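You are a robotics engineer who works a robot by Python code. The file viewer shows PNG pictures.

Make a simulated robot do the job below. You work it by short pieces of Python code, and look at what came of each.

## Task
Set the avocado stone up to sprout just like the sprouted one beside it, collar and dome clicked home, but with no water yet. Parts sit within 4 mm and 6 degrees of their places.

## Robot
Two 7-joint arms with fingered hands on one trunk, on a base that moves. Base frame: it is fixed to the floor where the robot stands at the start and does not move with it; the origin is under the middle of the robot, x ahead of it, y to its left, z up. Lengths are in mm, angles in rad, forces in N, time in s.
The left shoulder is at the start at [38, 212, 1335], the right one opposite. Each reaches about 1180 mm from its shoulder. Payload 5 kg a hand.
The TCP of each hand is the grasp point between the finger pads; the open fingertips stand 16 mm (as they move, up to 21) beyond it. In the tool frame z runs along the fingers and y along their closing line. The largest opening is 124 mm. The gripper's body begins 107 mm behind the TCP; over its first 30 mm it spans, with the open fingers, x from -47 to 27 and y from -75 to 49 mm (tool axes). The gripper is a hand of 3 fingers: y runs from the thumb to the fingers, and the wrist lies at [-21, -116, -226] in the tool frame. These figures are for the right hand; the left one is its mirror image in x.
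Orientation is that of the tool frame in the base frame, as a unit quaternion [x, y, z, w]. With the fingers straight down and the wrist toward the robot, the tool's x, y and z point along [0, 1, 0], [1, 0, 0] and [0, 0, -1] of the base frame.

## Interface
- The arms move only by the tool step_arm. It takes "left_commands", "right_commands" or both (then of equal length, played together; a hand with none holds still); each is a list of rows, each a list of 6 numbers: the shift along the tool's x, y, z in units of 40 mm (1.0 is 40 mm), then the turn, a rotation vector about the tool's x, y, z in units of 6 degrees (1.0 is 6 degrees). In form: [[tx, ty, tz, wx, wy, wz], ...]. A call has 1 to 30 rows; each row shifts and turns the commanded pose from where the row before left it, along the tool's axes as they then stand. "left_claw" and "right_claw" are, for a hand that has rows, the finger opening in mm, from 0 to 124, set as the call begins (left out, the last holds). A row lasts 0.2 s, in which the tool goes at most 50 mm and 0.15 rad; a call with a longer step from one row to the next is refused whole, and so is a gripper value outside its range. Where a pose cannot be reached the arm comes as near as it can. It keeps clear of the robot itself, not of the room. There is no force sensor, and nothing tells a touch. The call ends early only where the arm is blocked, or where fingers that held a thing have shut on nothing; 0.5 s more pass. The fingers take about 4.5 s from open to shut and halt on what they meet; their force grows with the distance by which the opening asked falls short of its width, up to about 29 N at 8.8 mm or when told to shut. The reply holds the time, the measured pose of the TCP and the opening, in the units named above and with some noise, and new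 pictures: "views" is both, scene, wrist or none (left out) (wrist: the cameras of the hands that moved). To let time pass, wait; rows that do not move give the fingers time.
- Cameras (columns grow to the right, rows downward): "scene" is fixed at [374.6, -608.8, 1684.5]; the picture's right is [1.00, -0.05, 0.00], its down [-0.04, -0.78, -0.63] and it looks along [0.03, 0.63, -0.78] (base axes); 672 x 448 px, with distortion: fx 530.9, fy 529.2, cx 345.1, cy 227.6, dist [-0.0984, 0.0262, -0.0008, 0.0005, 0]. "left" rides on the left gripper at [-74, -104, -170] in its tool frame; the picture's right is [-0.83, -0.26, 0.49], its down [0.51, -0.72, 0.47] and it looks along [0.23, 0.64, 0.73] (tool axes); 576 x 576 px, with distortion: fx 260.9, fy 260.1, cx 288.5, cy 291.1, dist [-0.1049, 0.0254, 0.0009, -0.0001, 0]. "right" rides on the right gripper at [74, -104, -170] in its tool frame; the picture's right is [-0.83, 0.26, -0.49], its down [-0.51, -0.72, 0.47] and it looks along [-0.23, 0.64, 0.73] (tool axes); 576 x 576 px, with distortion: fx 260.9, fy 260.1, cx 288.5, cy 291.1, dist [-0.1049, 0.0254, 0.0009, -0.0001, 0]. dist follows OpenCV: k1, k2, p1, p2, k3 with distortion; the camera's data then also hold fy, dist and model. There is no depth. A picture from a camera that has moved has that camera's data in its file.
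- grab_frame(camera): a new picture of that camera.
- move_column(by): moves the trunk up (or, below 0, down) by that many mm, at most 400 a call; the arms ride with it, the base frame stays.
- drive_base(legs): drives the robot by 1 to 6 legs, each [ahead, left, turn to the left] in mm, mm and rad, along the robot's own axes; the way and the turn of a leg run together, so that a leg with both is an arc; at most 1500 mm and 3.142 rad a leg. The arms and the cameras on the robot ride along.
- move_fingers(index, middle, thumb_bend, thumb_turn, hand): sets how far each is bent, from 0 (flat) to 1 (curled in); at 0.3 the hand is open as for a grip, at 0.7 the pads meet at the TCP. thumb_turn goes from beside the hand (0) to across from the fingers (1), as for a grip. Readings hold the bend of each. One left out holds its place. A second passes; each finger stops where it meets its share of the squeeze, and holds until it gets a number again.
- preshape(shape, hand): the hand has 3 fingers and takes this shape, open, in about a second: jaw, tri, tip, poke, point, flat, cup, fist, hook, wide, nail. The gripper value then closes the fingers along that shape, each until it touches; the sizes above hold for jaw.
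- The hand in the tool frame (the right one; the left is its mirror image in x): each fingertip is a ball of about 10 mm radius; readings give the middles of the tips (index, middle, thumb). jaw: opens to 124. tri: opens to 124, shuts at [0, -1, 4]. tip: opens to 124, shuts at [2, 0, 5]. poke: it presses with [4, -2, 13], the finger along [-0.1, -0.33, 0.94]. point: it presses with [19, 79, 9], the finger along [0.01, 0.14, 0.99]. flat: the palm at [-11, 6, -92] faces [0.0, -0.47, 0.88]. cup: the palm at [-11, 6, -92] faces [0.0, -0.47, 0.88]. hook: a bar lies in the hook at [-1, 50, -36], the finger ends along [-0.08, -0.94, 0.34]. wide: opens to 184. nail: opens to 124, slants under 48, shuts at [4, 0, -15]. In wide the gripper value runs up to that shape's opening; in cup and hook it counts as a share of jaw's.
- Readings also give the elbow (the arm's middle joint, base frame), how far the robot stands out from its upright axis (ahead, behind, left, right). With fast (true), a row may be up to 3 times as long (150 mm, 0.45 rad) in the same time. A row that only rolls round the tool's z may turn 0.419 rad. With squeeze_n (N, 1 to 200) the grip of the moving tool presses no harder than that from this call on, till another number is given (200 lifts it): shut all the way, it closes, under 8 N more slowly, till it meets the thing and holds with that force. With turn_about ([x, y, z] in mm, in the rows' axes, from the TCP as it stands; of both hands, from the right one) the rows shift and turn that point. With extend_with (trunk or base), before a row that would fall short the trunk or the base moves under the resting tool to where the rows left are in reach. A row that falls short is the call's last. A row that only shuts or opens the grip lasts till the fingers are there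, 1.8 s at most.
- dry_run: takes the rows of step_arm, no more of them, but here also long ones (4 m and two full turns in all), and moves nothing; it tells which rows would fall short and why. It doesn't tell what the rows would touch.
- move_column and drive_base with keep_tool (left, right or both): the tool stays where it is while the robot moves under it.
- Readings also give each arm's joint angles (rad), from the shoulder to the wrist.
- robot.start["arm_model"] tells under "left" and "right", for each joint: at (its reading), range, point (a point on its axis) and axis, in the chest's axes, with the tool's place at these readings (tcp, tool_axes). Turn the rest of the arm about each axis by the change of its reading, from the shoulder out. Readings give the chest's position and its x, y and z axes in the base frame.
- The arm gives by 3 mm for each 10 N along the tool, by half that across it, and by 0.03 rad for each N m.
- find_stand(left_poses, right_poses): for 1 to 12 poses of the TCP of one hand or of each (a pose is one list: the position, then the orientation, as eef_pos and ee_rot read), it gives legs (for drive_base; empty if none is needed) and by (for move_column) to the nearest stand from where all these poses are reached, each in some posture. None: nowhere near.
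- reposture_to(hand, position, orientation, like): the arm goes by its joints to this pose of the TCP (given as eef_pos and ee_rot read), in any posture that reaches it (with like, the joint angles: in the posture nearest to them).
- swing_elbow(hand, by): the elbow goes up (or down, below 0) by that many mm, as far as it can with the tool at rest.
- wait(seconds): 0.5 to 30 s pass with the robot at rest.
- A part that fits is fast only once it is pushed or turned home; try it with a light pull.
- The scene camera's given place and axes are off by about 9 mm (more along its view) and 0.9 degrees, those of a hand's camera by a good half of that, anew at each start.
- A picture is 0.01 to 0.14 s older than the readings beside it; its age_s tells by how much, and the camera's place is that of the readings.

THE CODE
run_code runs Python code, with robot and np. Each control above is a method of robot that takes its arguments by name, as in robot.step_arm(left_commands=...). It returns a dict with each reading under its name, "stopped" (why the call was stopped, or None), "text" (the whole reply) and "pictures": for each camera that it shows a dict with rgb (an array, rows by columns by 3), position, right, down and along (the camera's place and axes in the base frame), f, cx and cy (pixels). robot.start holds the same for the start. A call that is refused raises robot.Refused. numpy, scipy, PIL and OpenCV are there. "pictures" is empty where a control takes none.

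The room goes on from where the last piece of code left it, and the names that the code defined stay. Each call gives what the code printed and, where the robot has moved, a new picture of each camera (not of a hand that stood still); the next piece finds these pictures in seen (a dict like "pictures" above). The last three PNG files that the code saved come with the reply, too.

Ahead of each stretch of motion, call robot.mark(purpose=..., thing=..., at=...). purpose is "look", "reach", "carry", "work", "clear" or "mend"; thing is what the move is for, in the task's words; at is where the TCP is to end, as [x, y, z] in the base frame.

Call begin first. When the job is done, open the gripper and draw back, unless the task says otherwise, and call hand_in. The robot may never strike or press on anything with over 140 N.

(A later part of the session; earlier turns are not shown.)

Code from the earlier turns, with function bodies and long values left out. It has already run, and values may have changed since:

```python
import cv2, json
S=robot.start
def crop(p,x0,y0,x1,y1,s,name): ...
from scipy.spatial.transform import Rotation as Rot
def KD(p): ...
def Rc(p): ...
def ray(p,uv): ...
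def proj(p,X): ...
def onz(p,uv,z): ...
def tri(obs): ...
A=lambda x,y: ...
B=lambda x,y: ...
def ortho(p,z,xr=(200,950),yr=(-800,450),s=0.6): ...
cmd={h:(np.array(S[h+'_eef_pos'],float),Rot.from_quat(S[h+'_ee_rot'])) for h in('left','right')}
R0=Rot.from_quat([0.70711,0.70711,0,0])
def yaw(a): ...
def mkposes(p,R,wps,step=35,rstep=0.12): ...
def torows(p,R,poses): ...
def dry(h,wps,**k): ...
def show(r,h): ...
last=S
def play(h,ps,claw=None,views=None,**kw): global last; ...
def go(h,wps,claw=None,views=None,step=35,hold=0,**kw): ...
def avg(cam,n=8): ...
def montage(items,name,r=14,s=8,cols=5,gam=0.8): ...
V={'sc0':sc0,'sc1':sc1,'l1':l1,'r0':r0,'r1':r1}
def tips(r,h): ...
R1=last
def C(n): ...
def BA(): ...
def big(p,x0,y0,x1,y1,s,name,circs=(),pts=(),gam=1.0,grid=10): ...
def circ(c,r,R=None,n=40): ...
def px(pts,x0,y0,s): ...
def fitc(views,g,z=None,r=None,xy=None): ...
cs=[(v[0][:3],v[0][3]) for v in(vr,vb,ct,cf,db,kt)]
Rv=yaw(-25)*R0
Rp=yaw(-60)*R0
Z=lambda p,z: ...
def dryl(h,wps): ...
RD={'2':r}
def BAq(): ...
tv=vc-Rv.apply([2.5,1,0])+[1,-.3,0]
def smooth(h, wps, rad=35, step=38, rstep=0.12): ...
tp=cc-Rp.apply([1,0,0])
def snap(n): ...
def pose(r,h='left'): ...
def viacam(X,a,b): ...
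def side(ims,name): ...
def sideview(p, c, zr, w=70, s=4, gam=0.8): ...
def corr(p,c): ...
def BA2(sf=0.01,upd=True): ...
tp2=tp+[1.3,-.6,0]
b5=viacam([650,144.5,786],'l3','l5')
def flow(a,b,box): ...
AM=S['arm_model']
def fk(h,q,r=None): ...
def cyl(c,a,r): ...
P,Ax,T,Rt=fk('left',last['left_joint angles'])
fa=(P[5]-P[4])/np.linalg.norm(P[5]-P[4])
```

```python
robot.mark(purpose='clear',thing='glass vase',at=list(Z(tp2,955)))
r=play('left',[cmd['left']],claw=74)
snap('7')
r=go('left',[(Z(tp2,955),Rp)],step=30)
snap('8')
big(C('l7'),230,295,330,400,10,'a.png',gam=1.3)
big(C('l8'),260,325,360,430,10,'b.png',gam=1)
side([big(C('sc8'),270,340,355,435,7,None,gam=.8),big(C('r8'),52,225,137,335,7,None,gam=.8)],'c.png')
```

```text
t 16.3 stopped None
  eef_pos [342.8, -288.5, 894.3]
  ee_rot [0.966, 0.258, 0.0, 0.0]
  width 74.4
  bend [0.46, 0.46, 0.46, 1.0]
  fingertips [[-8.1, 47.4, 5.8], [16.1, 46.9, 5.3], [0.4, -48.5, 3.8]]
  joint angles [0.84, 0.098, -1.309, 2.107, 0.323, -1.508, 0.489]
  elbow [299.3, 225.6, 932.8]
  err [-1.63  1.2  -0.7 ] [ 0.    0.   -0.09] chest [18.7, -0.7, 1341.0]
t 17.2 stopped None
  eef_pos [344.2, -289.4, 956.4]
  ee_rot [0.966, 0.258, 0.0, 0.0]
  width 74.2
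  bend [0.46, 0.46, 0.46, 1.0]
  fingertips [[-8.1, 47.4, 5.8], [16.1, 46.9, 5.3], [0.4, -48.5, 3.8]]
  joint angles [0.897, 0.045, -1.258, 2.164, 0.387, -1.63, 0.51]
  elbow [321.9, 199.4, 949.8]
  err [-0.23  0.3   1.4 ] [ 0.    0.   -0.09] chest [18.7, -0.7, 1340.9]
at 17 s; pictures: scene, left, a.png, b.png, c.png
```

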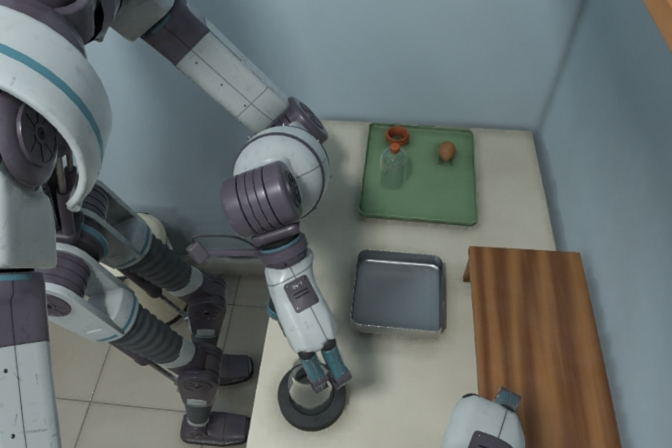

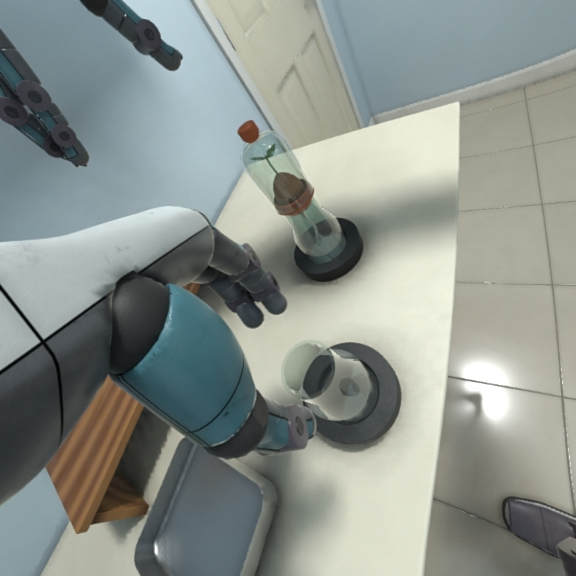

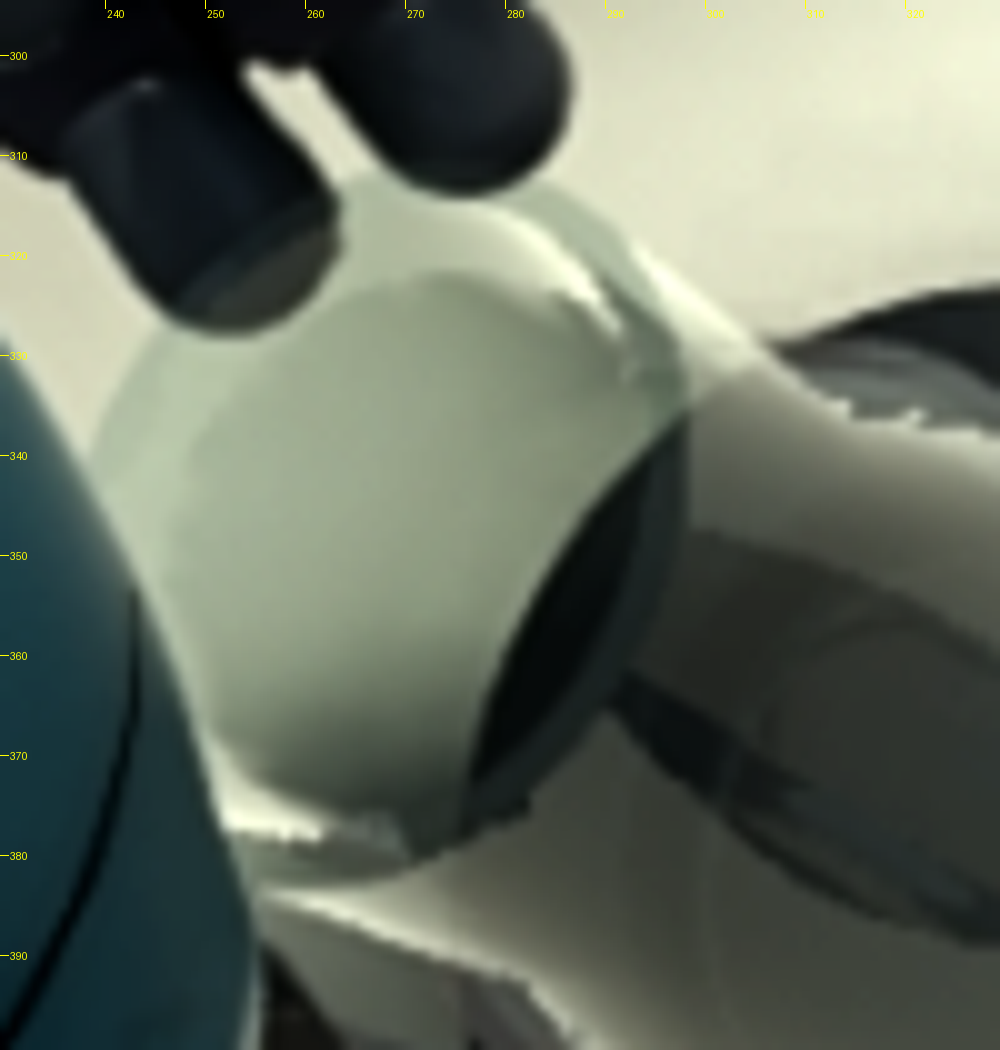

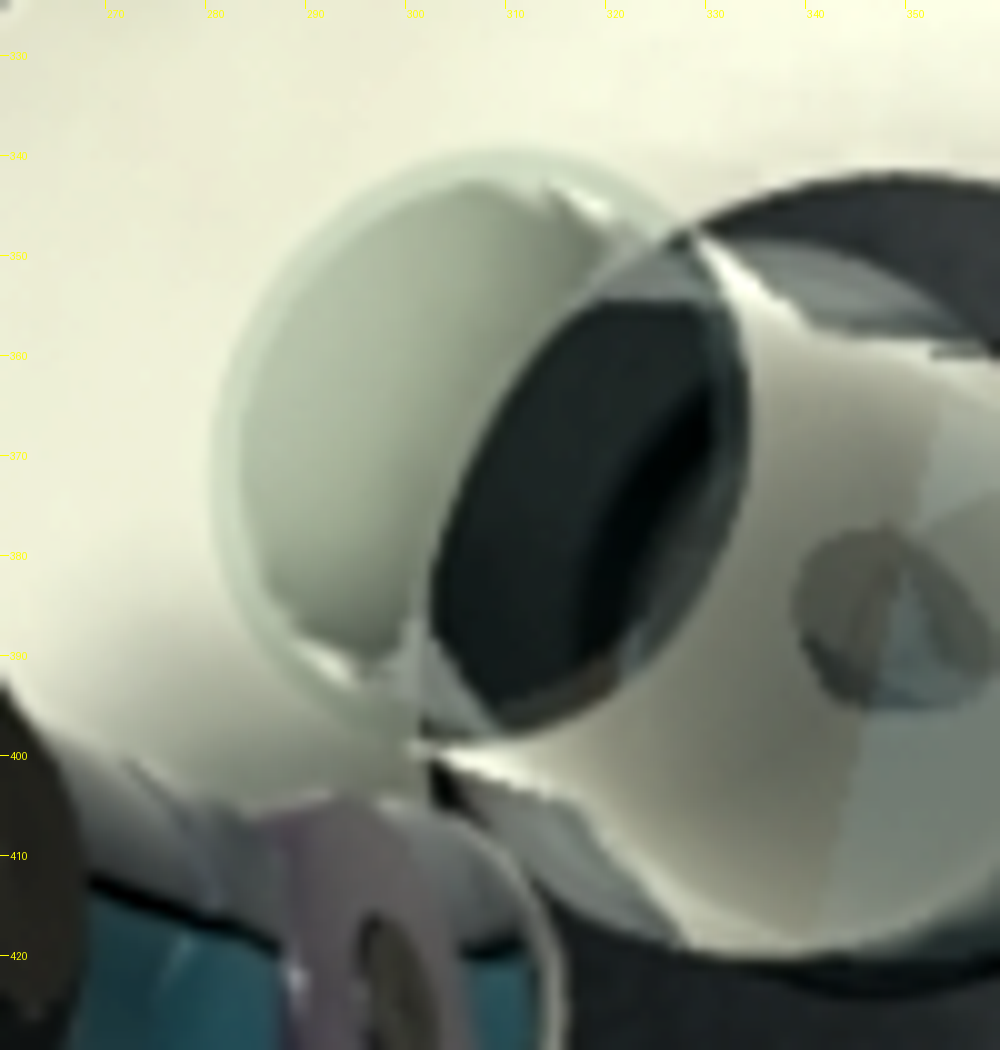

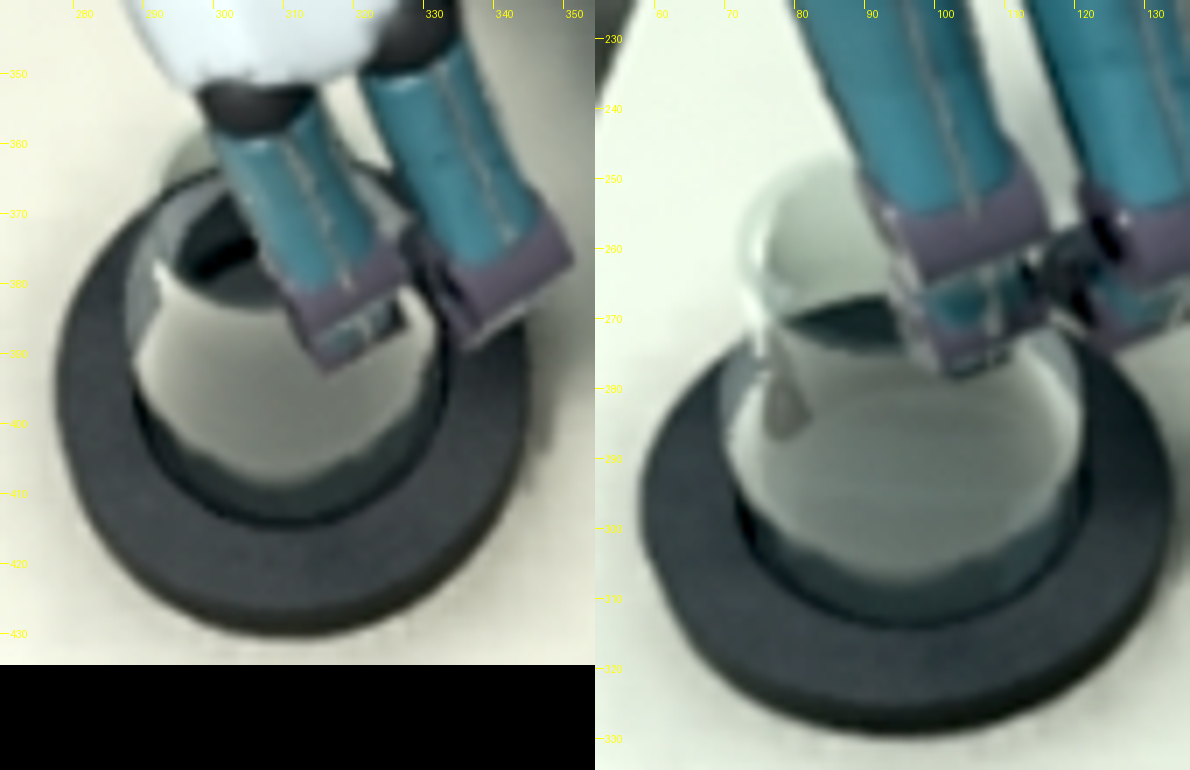

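```python
rim7=px([(88,450),(120,380),(160,325),(270,220),(355,175),(540,177),(620,235),(670,320),(690,450),(668,570),(610,710),(520,810),(400,870),(300,888)],230,295,10)
rim8=px([(208,470),(225,360),(280,258),(380,177),(510,145),(620,172),(690,230),(740,320),(751,420),(735,530),(690,630),(620,695),(520,737),(350,720),(270,665),(222,575)],260,325,10)
rim8r=px([(738-595,250),(760-595,190),(840-595,152),(780-595,318),(860-595,352)],52,225,7)
rim8s=px([(152,235),(168,165),(205,128),(180,288),(255,310)],270,340,7)
rim=fitc([(C('l7'),rim7),(C('l8'),rim8),(C('r8'),rim8r),(C('sc8'),rim8s)],[344,-290,909,25.7]);print(rim)
for v,q in(('l7',rim7),('l8',rim8)): print(v,fitc([(C(v),q)],rim[0],z=rim[0][2]))
Rk=yaw(4)*R0
kc=np.array([568.5,342,0]); tk=kc-Rk.apply([2,0,0])
robot.mark(purpose='reach',thing='collar',at=list(Z(tk,812)))
ps=smooth('left',[([555,275,955],yaw(2)*R0),([566,324,885],Rk)],rad=30);print(len(ps))
r=play('left',ps,claw=76);print(r['stands out'])
snap('9')
wn=np.array([438.5-360,915.4-346.1,0]);wn/=np.linalg.norm(wn)
def wall(X): return float((np.array([346.1,438.5,0])-X)@wn)
def clear(r):
    P,Ax,T,Rt=fk('left',r['left_joint angles'],r); fa=(P[5]-P[4])/np.linalg.norm(P[5]-P[4])
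    print('wall gap elbow',wall(P[3])-72,'forearm',min(wall(P[5]-fa*s) for s in(130,240))-72,'wrist',wall(P[5])-52)
clear(r)
big(C('l9'),200,300,360,460,6,'a.png',cs)
```

```text
(array([ 343.82, -288.25,  908.75,   26.4 ]), 0.93)
l7 (array([ 344.37, -288.02,  908.75,   26.5 ]), 0.3)
l8 (array([ 343.06, -288.14,  908.75,   26.5 ]), 0.36)
20
t 19.4 stopped stopped in row 9 (left hand): the arm was blocked; the commanded pose is now the measured one
  eef_pos [424.7, -79.1, 958.6]
  ee_rot [0.894, 0.447, -0.004, 0.004]
  width 76.0
  bend [0.46, 0.46, 0.45, 1.0]
  fingertips [[-8.1, 47.4, 5.8], [16.7, 48.2, 5.1], [-0.6, -49.1, 3.3]]
  joint angles [0.799, 0.435, -1.004, 2.414, 0.379, -1.667, 0.66]
  elbow [276.6, 388.9, 957.3]
  err [-141.3 -403.1   73.6] [ -0.66  -0.02 -40.87] chest [20.5, -1.9, 1340.6]
time: 19.4
left_eef_pos: [424.7, -79.1, 958.6]
left_ee_rot: [0.894, 0.447, -0.004, 0.004]
left_width: 76.0
left_shape: jaw
left_bend: [0.46, 0.46, 0.45, 1.0]
left_fingertips: [[-8.1, 47.4, 5.8], [16.7, 48.2, 5.1], [-0.6, -49.1, 3.3]]
left_joint angles: [0.799, 0.435, -1.004, 2.414, 0.379, -1.667, 0.66]
left_elbow: [276.6, 388.9, 957.3]
right_eef_pos: [498.9, -501.6, 1109.1]
right_ee_rot: [0.301, 0.954, 0.003, 0.0]
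right_width: 123.8
right_shape: jaw
right_bend: [0.3, 0.3, 0.3, 0.97]
right_fingertips: [[9.2, 71.3, 3.9], [-15.7, 72.3, 4.5], [-0.4, -72.5, 2.0]]
right_joint angles: [0.328, 0.997, 0.454, 1.965, 1.6, -1.707, -0.651]
right_elbow: [79.9, -621.3, 1090.0]
left joints allow a turn about the tool's z of: [4.363, -0.524]
trunk travel left (down, up): [-519.0, 44.0]
robot x, y, heading: [-2.4, 1.8, -0.0]
stands out: [577.0, 260.0, 475.0, 735.0]
chest position: [20.5, -1.9, 1340.6]
chest axes: [[0.9594, 0.0003, -0.282], [0.0001, 1.0, 0.0013], [0.282, -0.0013, 0.9594]]
stopped in row 9 (left hand): the arm was blocked; the commanded pose is now the measured one
[577.0, 260.0, 475.0, 735.0]
wall gap elbow -8.863124693218005 forearm 159.66095512946805 wrist 372.5163155248616
at 19 s; pictures: scene, left, a.png
```

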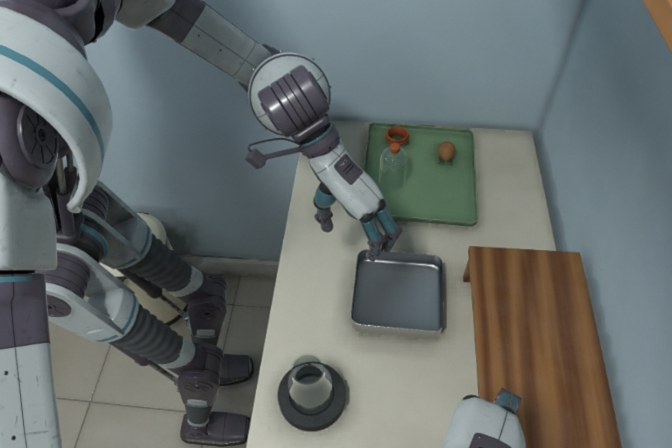

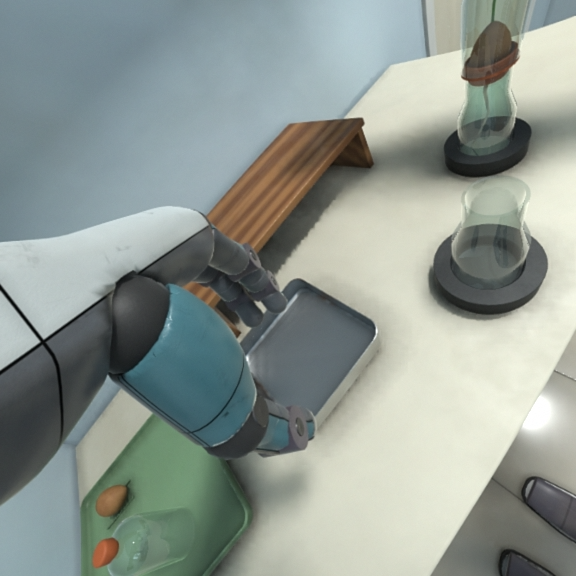

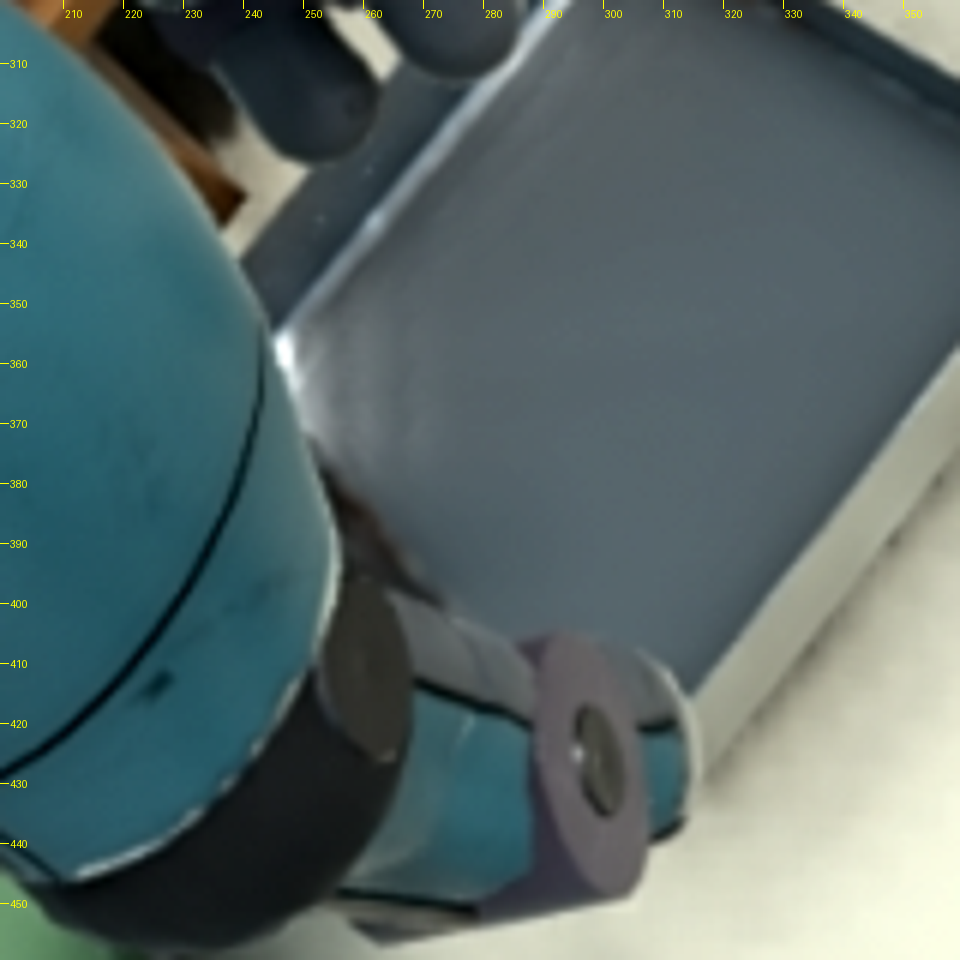

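```python
cmd['left']=pose(last)
def play(h,ps,claw=None,views=None,**kw):
    global last
    a={h+'_commands':torows(*cmd[h],ps)}
    if claw is not None: a[h+'_claw']=claw
    if views: a['views']=views
    r=robot.step_arm(**a,**kw); cmd[h]=ps[-1]; last=r; show(r,h)
    if r['stopped'] and 'measured one' in r['stopped']: cmd[h]=pose(r,h)
    return r
def jac(h,q):
    P,Ax,T,R=fk(h,q,RD['8']); return np.vstack([np.cross(Ax,T-P).T/1000,Ax.T]),P,T,R
def ik(h,q,p,R,W=np.ones(7),qn=None,kn=0,it=8):
    q=np.array(q,float)
    for i in range(it):
        J,P,T,Rq=jac(h,q); e=np.r_[(p-T)/1000,(R*Rq.inv()).as_rotvec()]
        Ji=(W[:,None]*J.T)@np.linalg.inv(J@(W[:,None]*J.T)+1e-6*np.eye(6)); dq=Ji@e
        if qn is not None and i==0: dq+=(np.eye(7)-Ji@J)@(kn*(qn-q))
        q+=dq
    return q,jac(h,q)[1]
def sim(h,q,ps,**k):
    E=[];Q=[]
    for p,R in ps: q,P=ik(h,q,p,R,it=3,**k); E.append(P); Q.append(q)
    return np.array(Q),np.array(E)
JA=lambda r,h='left':np.array(r[h+'_joint angles'])
tests=[('right',S,R1,[([680,-280,1090],yaw(10)*R0)]),('left',S,RD['2'],[]),('left',RD['2'],RD['3'],[]),('left',RD['3'],RD['4'],[(Z(tv,965),Rv),(Z(tp+[20,30,0],965),yaw(-58)*R0)]),('left',RD['7'],RD['8'],[]),('left',RD['8'],RD['9'],[])]
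for h,a,b,via in tests:
    ps=mkposes(*pose(a,h),via+[pose(b,h)],10); Q,E=sim(h,JA(a,h),ps); print(Q[-1],JA(b,h),E[-1,3],b[h+'_elbow'])
print('swivel here')
q=JA(last)
for i in range(16):
    J=jac('left',q)[0]; n=np.linalg.svd(J)[2][-1]; n*=-np.sign(n[1]); q,P=ik('left',q+n*.08,*cmd['left']); print(q,P[3])
```

```text
[ 0.43  0.87  0.47  1.97  1.51 -1.85 -0.65] [ 0.33  0.99  0.45  1.96  1.6  -1.71 -0.65] [ 113.38 -589.31 1048.24] [81.9, -622.4, 1089.9]
[ 0.61  0.21 -0.16  2.06  0.41 -1.68 -0.08] [ 0.61  0.22 -0.16  2.05  0.41 -1.68 -0.08] [219.55 307.58 901.87] [220.4, 309.8, 903.4]
[ 0.53  0.22 -0.16  2.    0.39 -1.56 -0.11] [ 0.53  0.22 -0.17  2.    0.39 -1.55 -0.11] [187.13 309.99 890.2 ] [188.2, 313.9, 891.3]
[ 0.46 -0.12 -1.01  2.14  0.09 -1.68  0.03] [ 0.87  0.07 -1.29  2.14  0.35 -1.57  0.5 ] [138.04 124.76 874.09] [309.9, 211.2, 939.3]
[ 0.89  0.04 -1.26  2.16  0.38 -1.63  0.5 ] [ 0.9   0.04 -1.26  2.16  0.39 -1.63  0.51] [321.88 197.97 948.82] [321.9, 199.4, 949.8]
[ 0.8   0.43 -1.    2.41  0.38 -1.67  0.66] [ 0.8   0.43 -1.    2.41  0.38 -1.67  0.66] [275.65 383.5  955.96] [276.6, 388.9, 957.3]
swivel here
[ 0.76  0.41 -0.97  2.41  0.36 -1.68  0.61] [263.24 373.44 944.13]
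[ 0.72  0.38 -0.93  2.41  0.34 -1.7   0.57] [250.15 362.2  932.47]
[ 0.68  0.35 -0.89  2.41  0.32 -1.72  0.52] [236.87 350.17 921.51]
[ 0.65  0.32 -0.86  2.41  0.3  -1.73  0.47] [223.46 337.35 911.29]
[ 0.61  0.29 -0.82  2.41  0.28 -1.75  0.43] [209.94 323.79 901.87]
[ 0.57  0.26 -0.79  2.41  0.26 -1.76  0.38] [196.38 309.51 893.3 ]
[ 0.54  0.23 -0.76  2.41  0.23 -1.77  0.33] [182.82 294.55 885.63]
[ 0.51  0.19 -0.73  2.41  0.21 -1.78  0.28] [169.31 278.95 878.9 ]
[ 0.48  0.16 -0.7   2.41  0.18 -1.79  0.23] [155.9  262.77 873.15]
[ 0.45  0.12 -0.68  2.41  0.16 -1.8   0.17] [142.63 246.05 868.41]
[ 0.42  0.08 -0.65  2.41  0.13 -1.81  0.12] [129.54 228.84 864.7 ]
[ 0.39  0.04 -0.62  2.41  0.1  -1.81  0.07] [116.69 211.19 862.04]
[ 0.36  0.   -0.6   2.41  0.08 -1.82  0.02] [104.12 193.14 860.45]
[ 0.33 -0.03 -0.58  2.41  0.05 -1.82 -0.03] [ 91.85 174.76 859.95]
[ 0.31 -0.08 -0.56  2.41  0.02 -1.82 -0.09] [ 79.93 156.08 860.53]
[ 0.28 -0.12 -0.53  2.41 -0.01 -1.82 -0.14] [ 68.4  137.17 862.22]
at 19 s; pictures: none, as the robot has not moved
```

```python
def gaps(E):
    g=[]
    for P in E:
        fa=(P[5]-P[4])/np.linalg.norm(P[5]-P[4]); g.append([wall(P[3])-75,min(wall(P[5]-fa*s) for s in(130,240))-72,wall(P[5])-52])
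    return np.array(g)
def swv(q,pz,zt,h='left'):
    q=np.array(q)
    for i in range(200):
        J,P,_,_=jac(h,q)
        if P[3][2]<=zt: break
        n=np.linalg.svd(J)[2][-1]; n*=-np.sign(n[1]); q,P=ik(h,q+n*.02,*pz)
    return q
ps=smooth('left',[([555,275,955],yaw(2)*R0),([566,324,885],Rk),(Z(tk,812),Rk)],rad=30)
for zt in(957,910,890,880,870):
    q=swv(JA(last),cmd['left'],zt); Q,E=sim('left',q,ps); print(zt,gaps(E).min(0),Q[:,3].max(),Q[-1],E[-1,3])
ps=smooth('left',[([560,50,950],yaw(-20)*R0),([590,275,935],yaw(2)*R0),([572,334,865],Rk),(Z(tk,812),Rk)],rad=30)
for zt in(957,910,890,880,870):
    q=swv(JA(last),cmd['left'],zt); Q,E=sim('left',q,ps); print(zt,gaps(E).min(0),Q[:,3].max(),Q[-1],E[-1,3])
side([sideview(C('l9'),[403.2,-517],(765,1000),s=4),sideview(C('l9'),[344,-289],(765,1000),s=4)],'a.png')
```

```text
957 [-217.82 -125.06   18.11] 2.4495009541548796 [ 0.36  1.01 -0.48  2.08  0.42 -1.09  0.87] [  90.03  607.2  1069.83]
910 [-132.11  -75.6    18.11] 2.4494967374713865 [ 0.22  0.73 -0.17  2.08  0.39 -1.22  0.55] [ 48.36 524.89 972.61]
890 [-77.76 -44.87  18.11] 2.449492813167431 [ 0.19  0.58 -0.05  2.08  0.36 -1.28  0.39] [ 37.8  471.64 932.5 ]
880 [-41.08 -24.44  18.11] 2.449489635398984 [ 0.19  0.49  0.01  2.08  0.33 -1.31  0.3 ] [ 34.98 435.64 911.38]
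870 [ 1.23 -1.45 18.12] 2.449485457590288 [ 0.2   0.39  0.08  2.08  0.3  -1.35  0.19] [ 35.2  394.02 891.81]
957 [-212.08 -124.81   18.11] 2.4027436092333714 [ 0.35  1.   -0.47  2.08  0.42 -1.1   0.86] [  88.42  605.29 1066.69]
910 [-126.91  -76.14   18.11] 2.402737578520708 [ 0.21  0.72 -0.16  2.08  0.39 -1.22  0.54] [ 47.84 523.01 970.99]
890 [-73.83 -45.73  18.11] 2.4027331786515482 [ 0.19  0.58 -0.05  2.08  0.36 -1.28  0.39] [ 37.62 470.12 931.53]
880 [-38.1  -25.42  18.11] 2.4027298281187854 [ 0.19  0.48  0.01  2.08  0.33 -1.31  0.29] [ 34.93 434.35 910.7 ]
870 [ 3.07 -2.13 18.12] 2.40272555419021 [ 0.2   0.38  0.08  2.08  0.3  -1.35  0.19] [ 35.25 392.96 891.38]
at 19 s; pictures: a.png
```

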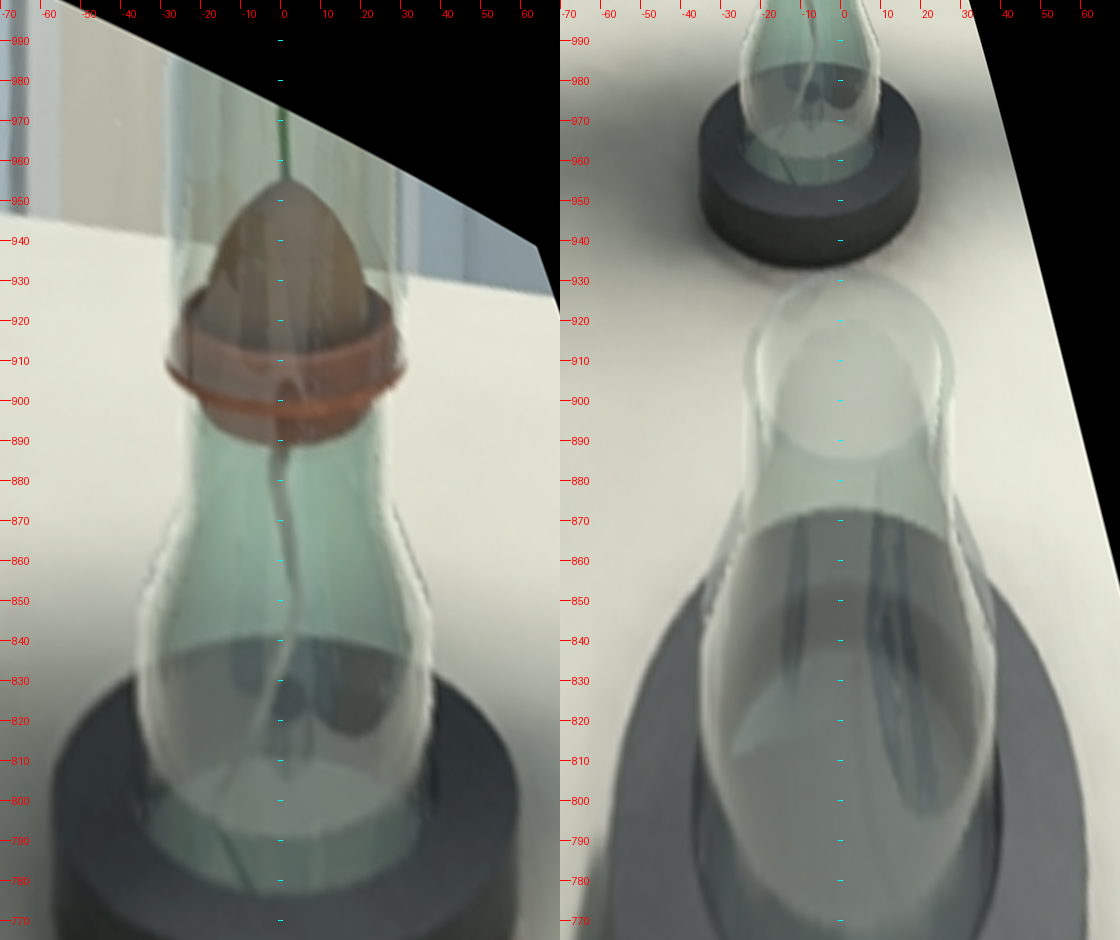

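```python
def sim(h,q,ps):
    E=[];Q=[]; rg=np.array(AM[h]['range'])
    for p,R in ps:
        q,P=ik(h,q,p,R,it=3)
        for k in range(30):
            v=np.clip(q,rg[:,0]+.3,rg[:,1]-.3)-q; v[3]=0
            if abs(v).max()<.003: break
            n=np.linalg.svd(jac(h,q)[0])[2][-1]; g=n@v
            if abs(g)<2e-4: break
            q,P=ik(h,q+n*np.sign(g)*.015,p,R,it=2)
        E.append(P);Q.append(q)
    return np.array(Q),np.array(E)
for h,a,b,via in (tests[0],tests[3]):
    ps=mkposes(*pose(a,h),via+[pose(b,h)],20); Q,E=sim(h,JA(a,h),ps); print(Q[-1],JA(b,h),E[-1,3],b[h+'_elbow'])
def posture(p,R,ey,q0=None):
    q,P=ik('left',JA(RD['2']) if q0 is None else q0,np.array(p,float),R,it=20)
    for i in range(300):
        if abs(P[3][1]-ey)<2: break
        n=np.linalg.svd(jac('left',q)[0])[2][-1]; n*=np.sign(jac('left',q+n*.01)[1][3][1]-P[3][1])*np.sign(ey-P[3][1]); q,P=ik('left',q+n*.012,np.array(p,float),R,it=2)
    return q
def jpath(q0,q1,n=10):
    for t in np.linspace(0,1,n+1):
        q=q0+(q1-q0)*t; _,P,T,R=jac('left',q); print(T,'elbow',P[3],'gaps',gaps([P])[0],'tilt %.0f'%np.degrees(np.arccos(-R.as_matrix()[2,2])))
pw=np.array([585,300,935.]); qw=posture(pw,Rk,295); print(qw); jpath(JA(last),qw)
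ps=mkposes(pw,Rk,[([570,334,860],Rk),(Z(tk,812),Rk)],20); Q,E=sim('left',qw,ps); print(gaps(E).min(0),Q[-1],E[:,3])
```

```text
[ 0.33  1.    0.45  1.97  1.6  -1.7  -0.65] [ 0.33  0.99  0.45  1.96  1.6  -1.71 -0.65] [  80.84 -623.15 1091.16] [81.9, -622.4, 1089.9]
[ 0.73  0.02 -1.19  2.14  0.27 -1.62  0.35] [ 0.87  0.07 -1.29  2.14  0.35 -1.57  0.5 ] [256.07 188.4  908.6 ] [309.9, 211.2, 939.3]
[ 0.41  0.16  0.16  2.22  0.18 -1.71  0.02]
[423.25 -77.89 958.18] elbow [274.51 385.18 956.02] gaps [-12.4  159.02 371.72] tilt 1
[459.68 -65.58 975.33] elbow [264.24 375.18 945.43] gaps [ -1.09 157.08 355.77] tilt 3
[493.97 -45.97 989.37] elbow [253.07 365.46 935.27] gaps [ 10.07 152.9  335.29] tilt 5
[525.28 -19.4  999.55] elbow [241.01 356.   925.54] gaps [ 21.09 146.58 310.5 ] tilt 6
[ 552.69   13.66 1005.24] elbow [228.06 346.77 916.26] gaps [ 32.   138.33 281.72] tilt 7
[ 575.28   52.5  1006.01] elbow [214.22 337.73 907.47] gaps [ 42.84 128.38 249.36] tilt 7
[ 592.1    96.3  1001.62] elbow [199.5  328.86 899.2 ] gaps [ 53.64 117.02 213.97] tilt 7
[602.27 144.08 992.03] elbow [183.91 320.09 891.49] gaps [ 64.45 104.58 176.15] tilt 6
[604.93 194.75 977.42] elbow [167.47 311.39 884.39] gaps [ 75.32  91.44 136.62] tilt 4
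[599.37 247.14 958.21] elbow [150.19 302.7  877.95] gaps [86.29 77.14 96.13] tilt 2
[585. 300. 935.] elbow [132.12 293.96 872.24] gaps [97.42 51.31 55.51] tilt 0
[98.   28.44 18.12] [ 0.23  0.16  0.22  2.08  0.22 -1.41 -0.05] [[118.95 295.18 869.97]
 [106.3  296.29 868.15]
 [ 94.2  297.3  866.72]
 [ 82.69 298.24 865.65]
 [ 71.79 299.12 864.9 ]
 [ 63.46 297.29 864.04]
 [ 55.79 295.54 863.37]
 [ 48.78 293.89 862.86]]
at 19 s; pictures: none, as the robot has not moved
```

```python
def repost(p,R,q):
    global last
    r=robot.reposture_to(hand='left',position=[float(v) for v in p],orientation=[float(v) for v in R.as_quat()],like=[float(v) for v in q]); last=r
    cmd['left']=(np.array(p,float),R); show(r,'left')
    if r['stopped']: cmd['left']=pose(r)
    clear(r); return r
pw=np.array([583,310,920.]); qw=posture(pw,Rk,305); print(qw); jpath(JA(last),qw,6)
robot.mark(purpose='reach',thing='collar',at=list(Z(tk,812)))
r=repost(pw,Rk,qw); print(r['text'][-400:])
snap('10')
big(C('l10'),0,0,576,576,1.5,'a.png',cs,grid=50); big(C('sc10'),0,0,672,448,1.5,'b.png',grid=50)
```

```text
[ 0.38  0.19  0.16  2.2   0.2  -1.67  0.03]
[423.25 -77.89 958.18] elbow [274.51 385.18 956.02] gaps [-12.4  159.02 371.72] tilt 1
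[482.22 -52.59 981.74] elbow [254.61 370.72 938.17] gaps [  4.65 152.88 341.27] tilt 4
[534.09  -7.51 995.18] elbow [232.18 357.04 921.65] gaps [ 21.25 140.66 298.52] tilt 6
[574.47  55.2  996.04] elbow [207.24 344.02 906.57] gaps [ 37.56 123.23 244.96] tilt 7
[598.82 132.12 983.2 ] elbow [179.81 331.46 893.11] gaps [ 53.75 101.87 182.91] tilt 6
[602.84 218.8  957.15] elbow [149.97 319.14 881.5 ] gaps [ 70.04  78.19 115.37] tilt 4
[583. 310. 920.] elbow [117.82 306.81 872.03] gaps [86.64 41.14 45.88] tilt 0
t 21.2 stopped stopped (left hand): the arm was blocked; the commanded pose is now the measured one
  eef_pos [433.0, -74.1, 960.7]
  ee_rot [0.888, 0.46, -0.007, 0.008]
  width 76.1
  bend [0.45, 0.46, 0.45, 1.0]
  fingertips [[-8.7, 48.5, 5.6], [16.7, 48.2, 5.1], [-0.6, -49.1, 3.3]]
  joint angles [0.742, 0.407, -0.927, 2.405, 0.361, -1.682, 0.607]
  elbow [257.7, 373.7, 939.3]
  err [-150.  -384.1   40.7] [ -1.24  -0.13 -39.23] chest [19.7, -2.1, 1342.0]
wall gap elbow 5.2177080772968765 forearm 164.4061514087244 wrist 366.62218067495274
65, 1.6, -1.707, -0.651]
right_elbow: [80.2, -620.8, 1091.2]
trunk travel left (down, up): [-520.0, 44.0]
robot x, y, heading: [-2.4, 1.3, -0.002]
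stands out: [576.0, 260.0, 464.0, 734.0]
chest position: [19.7, -2.1, 1342.0]
chest axes: [[0.9601, -0.0015, -0.2797], [0.0019, 1.0, 0.0011], [0.2797, -0.0016, 0.9601]]
stopped (left hand): the arm was blocked; the commanded pose is now the measured one
at 21 s; pictures: scene, left, a.png, b.png
```

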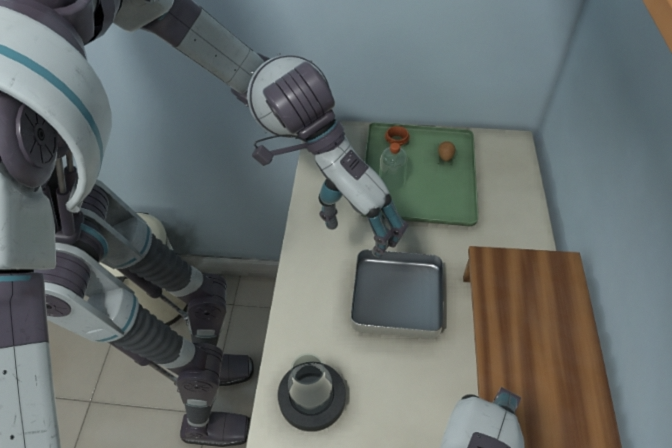

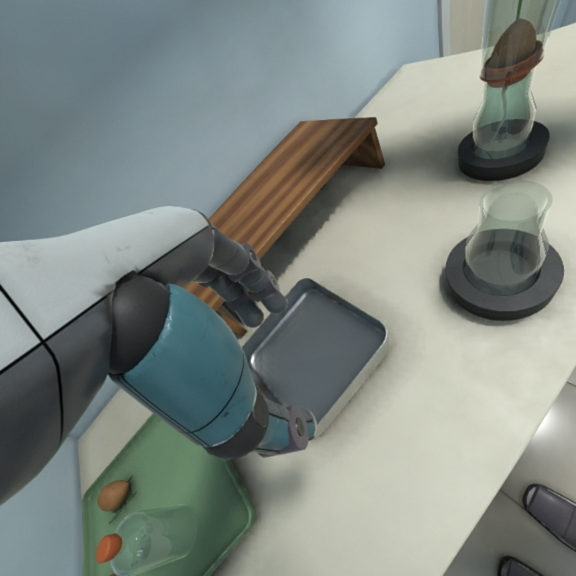

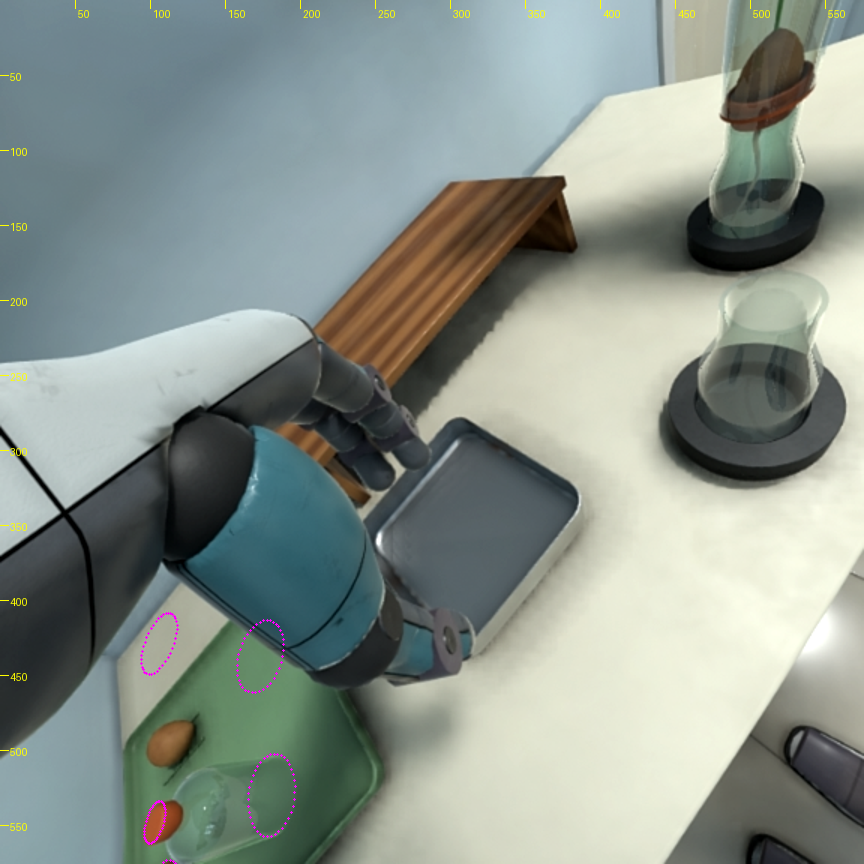

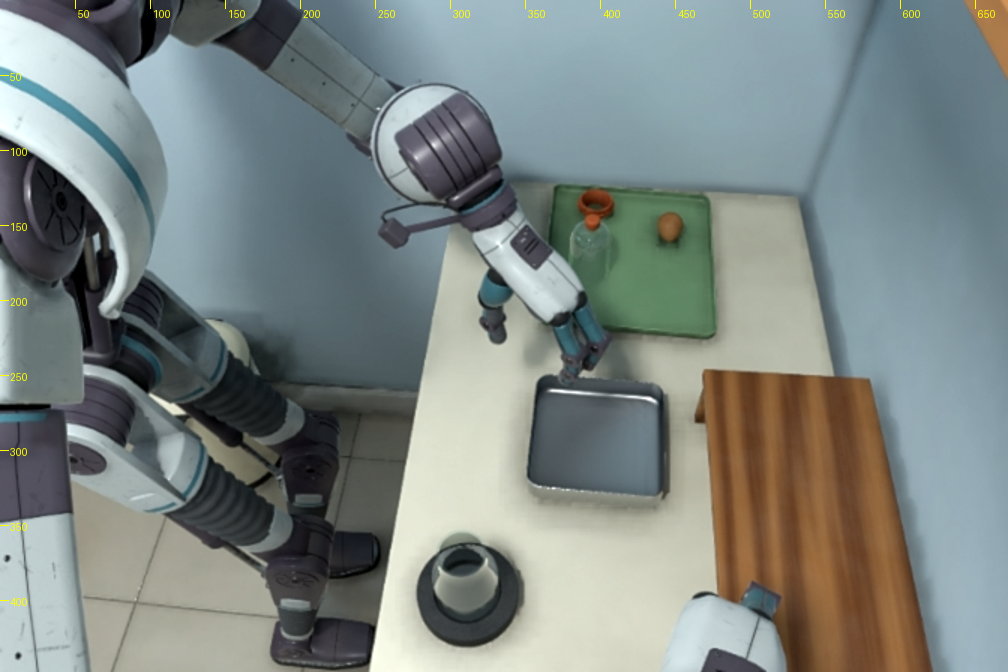

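```python
for k in('2','3','4','8','9','10'): print(k,RD[k]['chest position'],RD[k]['chest axes'],RD[k]['robot x, y, heading'],RD[k]['stands out'],RD[k]['left_elbow'])
g=robot.grab_frame(camera='scene'); print(g['text'])
for k in('9','10'):
    print(k,'right cam',flow('r8','r'+k,(100,380,190,470)),flow('r8','r'+k,(235,190,320,240)),'torso',flow('sc8','sc'+k,(14,60,110,200)))
    P,Ax,T,Rt=fk('left',JA(RD[k]),RD[k]); print(P[3],Ax[3],T,wall(P[3]))
print('r2',flow('r8','r2',(100,380,190,470)),flow('r8','r2',(235,190,320,240)),'torso',flow('sc8','sc2',(14,60,110,200)))
side([big(C('r9'),0,0,200,200,3,None,grid=50),big(C('r10'),0,0,200,200,3,None,grid=50)],'a.png')
side([big(C('sc9'),160,0,360,200,3,None,grid=50),big(C('sc10'),160,0,360,200,3,None,grid=50)],'b.png')
big(C('sc8'),100,0,600,320,2.4,'c.png',grid=50,pts=[[346,438.5,783],[346,438.5,0],[200,458.6,0],[257,450,939],[915,360,1000],[915,360,1200]])
```

```text
2 [18.7, -0.6, 1340.8] [[0.9598, 0.0, -0.2806], [-0.0001, 1.0, -0.0001], [0.2806, 0.0001, 0.9598]] [-2.5, 1.8, -0.0] [741.0, 260.0, 381.0, 733.0] [220.4, 309.8, 903.4]
3 [18.9, -0.7, 1340.8] [[0.9598, 0.0, -0.2807], [0.0, 1.0, 0.0], [0.2807, 0.0, 0.9598]] [-2.5, 1.8, -0.0] [730.0, 260.0, 385.0, 733.0] [188.2, 313.9, 891.3]
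4 [18.8, -0.9, 1341.0] [[0.9599, 0.0, -0.2802], [0.0, 1.0, 0.0002], [0.2802, -0.0001, 0.9599]] [-2.5, 1.8, -0.0] [576.0, 260.0, 300.0, 733.0] [309.9, 211.2, 939.3]
8 [18.7, -0.7, 1340.9] [[0.9599, 0.0, -0.2805], [0.0, 1.0, 0.0], [0.2805, 0.0, 0.9599]] [-2.5, 1.8, -0.0] [576.0, 260.0, 291.0, 733.0] [321.9, 199.4, 949.8]
9 [20.5, -1.9, 1340.6] [[0.9594, 0.0003, -0.282], [0.0001, 1.0, 0.0013], [0.282, -0.0013, 0.9594]] [-2.4, 1.8, -0.0] [577.0, 260.0, 475.0, 735.0] [276.6, 388.9, 957.3]
10 [19.7, -2.1, 1342.0] [[0.9601, -0.0015, -0.2797], [0.0019, 1.0, 0.0011], [0.2797, -0.0016, 0.9601]] [-2.4, 1.3, -0.002] [576.0, 260.0, 464.0, 734.0] [257.7, 373.7, 939.3]
taken
9 right cam [-0.4  -1.08  0.99] [-0.06 -0.42  0.99] torso [0.24 1.2  0.99]
[275.73 384.47 955.84] [-0.62 -0.49 -0.61] [424.42 -78.61 957.16] 63.136875306781995
10 right cam [ 0.88 -1.98  0.99] [-0.31 -0.24  0.99] torso [-0.39  1.16  0.99]
[258.4  372.64 942.22] [-0.61 -0.55 -0.57] [435.31 -74.31 961.41] 77.21770807729688
r2 [0.   0.3  0.99] [-0.2   0.29  1.  ] torso [0.5  0.21 0.99]
at 21 s; pictures: a.png, b.png, c.png
```

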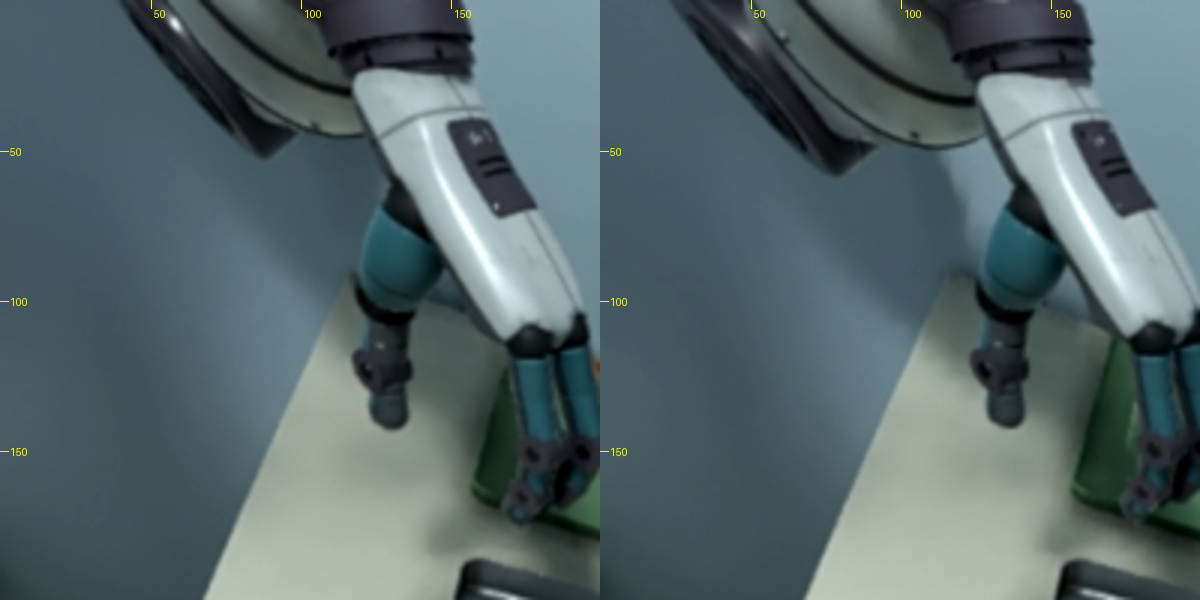

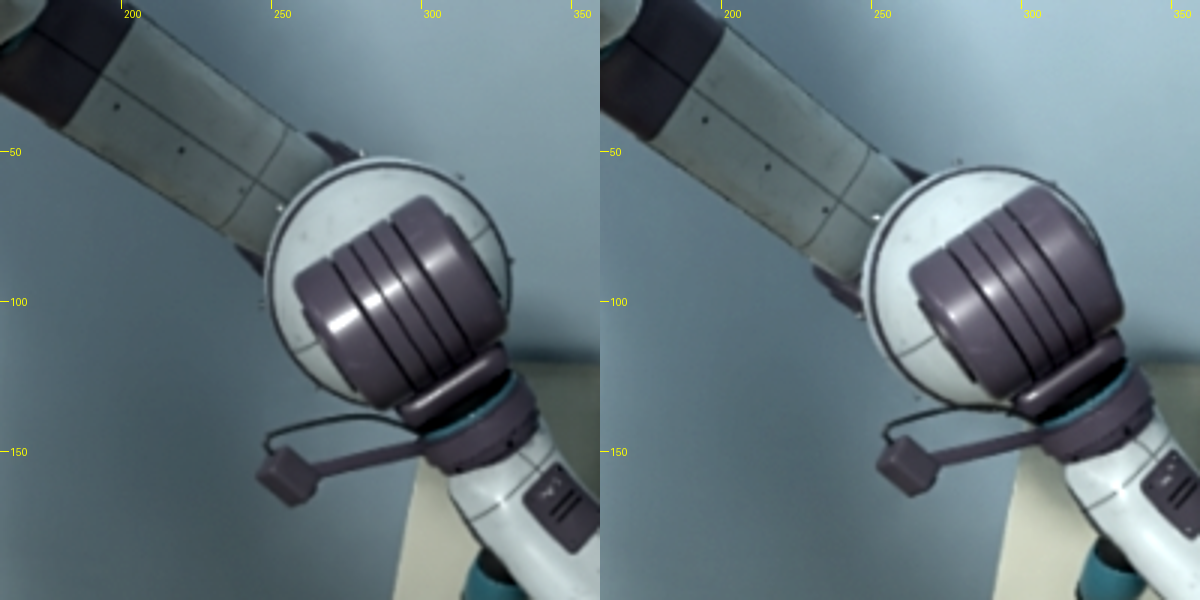

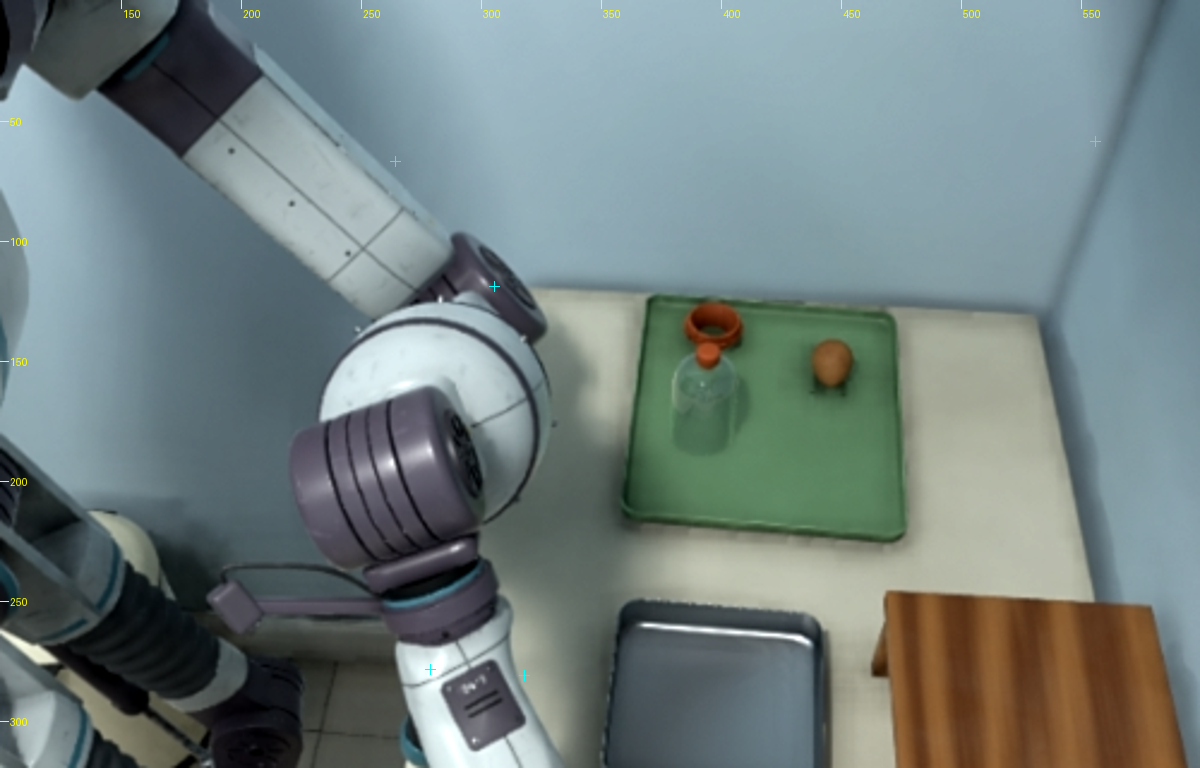

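```python
CH={'chest position':list(RD['8']['chest position']),'chest axes':RD['8']['chest axes']}
def jac(h,q):
    P,Ax,T,R=fk(h,q,CH); return np.vstack([np.cross(Ax,T-P).T/1000,Ax.T]),P,T,R
c0=np.array(RD['8']['chest position'])
for off in[(-60,-120),(-100,-150),(-100,-200),(-130,-200),(-100,-250),(-150,-250)]:
    o=np.array([*off,0]); CH['chest position']=c0+o
    for zt in(940,890):
        p0=cmd['left'][0]+o; q=swv(JA(last),(p0,cmd['left'][1]),zt)
        Rq=yaw(-45)*R0
        ps=mkposes(p0,cmd['left'][1],[([560,50,950],yaw(-15)*R0),([590,275,935],yaw(2)*R0),([572,334,865],Rk),(Z(tk,812),Rk)],30)
        Q,E=sim('left',q,ps)
        ps2=mkposes(Z(tk,812),Rk,[([600,300,940],Rk),([560,0,950],yaw(-15)*R0),([344,-288,950],Rq)],30); Q2,E2=sim('left',Q[-1],ps2)
        print(off,zt,gaps(E).min(0),Q[-1],'| back',gaps(E2).min(0),Q2[-1],E2[-1,3]-o)
CH['chest position']=c0
```

```text
(-60, -120) 940 [-81.95 -56.82  18.11] [ 0.33  0.96 -0.24  1.83  0.64 -1.    0.51] | back [-80.09 -50.95  25.18] [ 0.79  0.24 -1.08  2.3   0.32 -1.69  0.54] [281.85 293.94 930.59]
(-60, -120) 890 [-41.06 -33.29  18.11] [ 0.3   0.81 -0.09  1.83  0.61 -1.09  0.36] | back [-43.12 -27.3   25.18] [ 0.73  0.21 -1.03  2.3   0.28 -1.71  0.47] [258.96 278.55 914.88]
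(-100, -150) 940 [-42.33 -35.58  18.11] [ 0.44  0.93 -0.26  1.7   0.7  -0.98  0.4 ] | back [-40.25 -29.9   25.18] [ 0.81  0.3  -1.    2.28  0.4  -1.63  0.49] [287.75 324.51 941.76]
(-100, -150) 890 [ -2.72 -12.65  18.12] [ 0.4   0.79 -0.1   1.7   0.65 -1.08  0.26] | back [-3.95 -6.86 25.18] [ 0.73  0.25 -0.92  2.28  0.36 -1.67  0.39] [258.96 300.22 918.94]
(-100, -200) 940 [ -4.85 -15.77  18.11] [ 0.43  0.97 -0.23  1.63  0.79 -0.93  0.31] | back [ -4.73 -10.13  25.18] [ 0.77  0.4  -0.94  2.34  0.46 -1.6   0.46] [268.98 372.92 947.28]
(-100, -200) 890 [32.97  5.32 18.12] [ 0.39  0.83 -0.06  1.63  0.73 -1.04  0.17] | back [30.42  9.18 25.18] [ 0.69  0.34 -0.85  2.34  0.42 -1.65  0.36] [241.35 346.21 922.37]
(-130, -200) 940 [ 9.46 -7.8  18.12] [ 0.52  0.93 -0.27  1.55  0.79 -0.95  0.27] | back [10.51 -2.26 25.18] [ 0.8   0.4  -0.91  2.28  0.5  -1.57  0.43] [281.06 371.35 954.06]
(-130, -200) 890 [47.17  9.37 18.12] [ 0.48  0.79 -0.09  1.55  0.72 -1.05  0.14] | back [45.65 13.24 25.18] [ 0.72  0.33 -0.82  2.28  0.45 -1.62  0.32] [252.93 341.52 926.76]
(-100, -250) 940 [34.    4.59 18.12] [ 0.43  1.01 -0.22  1.54  0.89 -0.88  0.2 ] | back [33.59  8.42 25.18] [ 0.73  0.51 -0.86  2.39  0.53 -1.56  0.42] [246.13 422.05 958.1 ]
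(-100, -250) 890 [72.4  17.49 18.12] [ 0.4   0.85 -0.02  1.54  0.81 -1.01  0.06] | back [70.06 21.31 25.18] [ 0.64  0.44 -0.76  2.39  0.49 -1.62  0.32] [217.84 390.25 928.28]
(-150, -250) 940 [58.77 11.88 18.12] [ 0.59  0.93 -0.28  1.41  0.88 -0.92  0.13] | back [59.19 15.77 25.18] [ 0.79  0.5  -0.83  2.29  0.59 -1.52  0.37] [267.8  416.23 967.6 ]
(-150, -250) 890 [91.95 22.68 18.12] [ 0.55  0.81 -0.09  1.41  0.79 -1.01  0.02] | back [90.39 26.5  25.18] [ 0.7   0.42 -0.73  2.29  0.54 -1.58  0.27] [242.64 383.69 937.25]
at 21 s; pictures: none, as the robot has not moved
```

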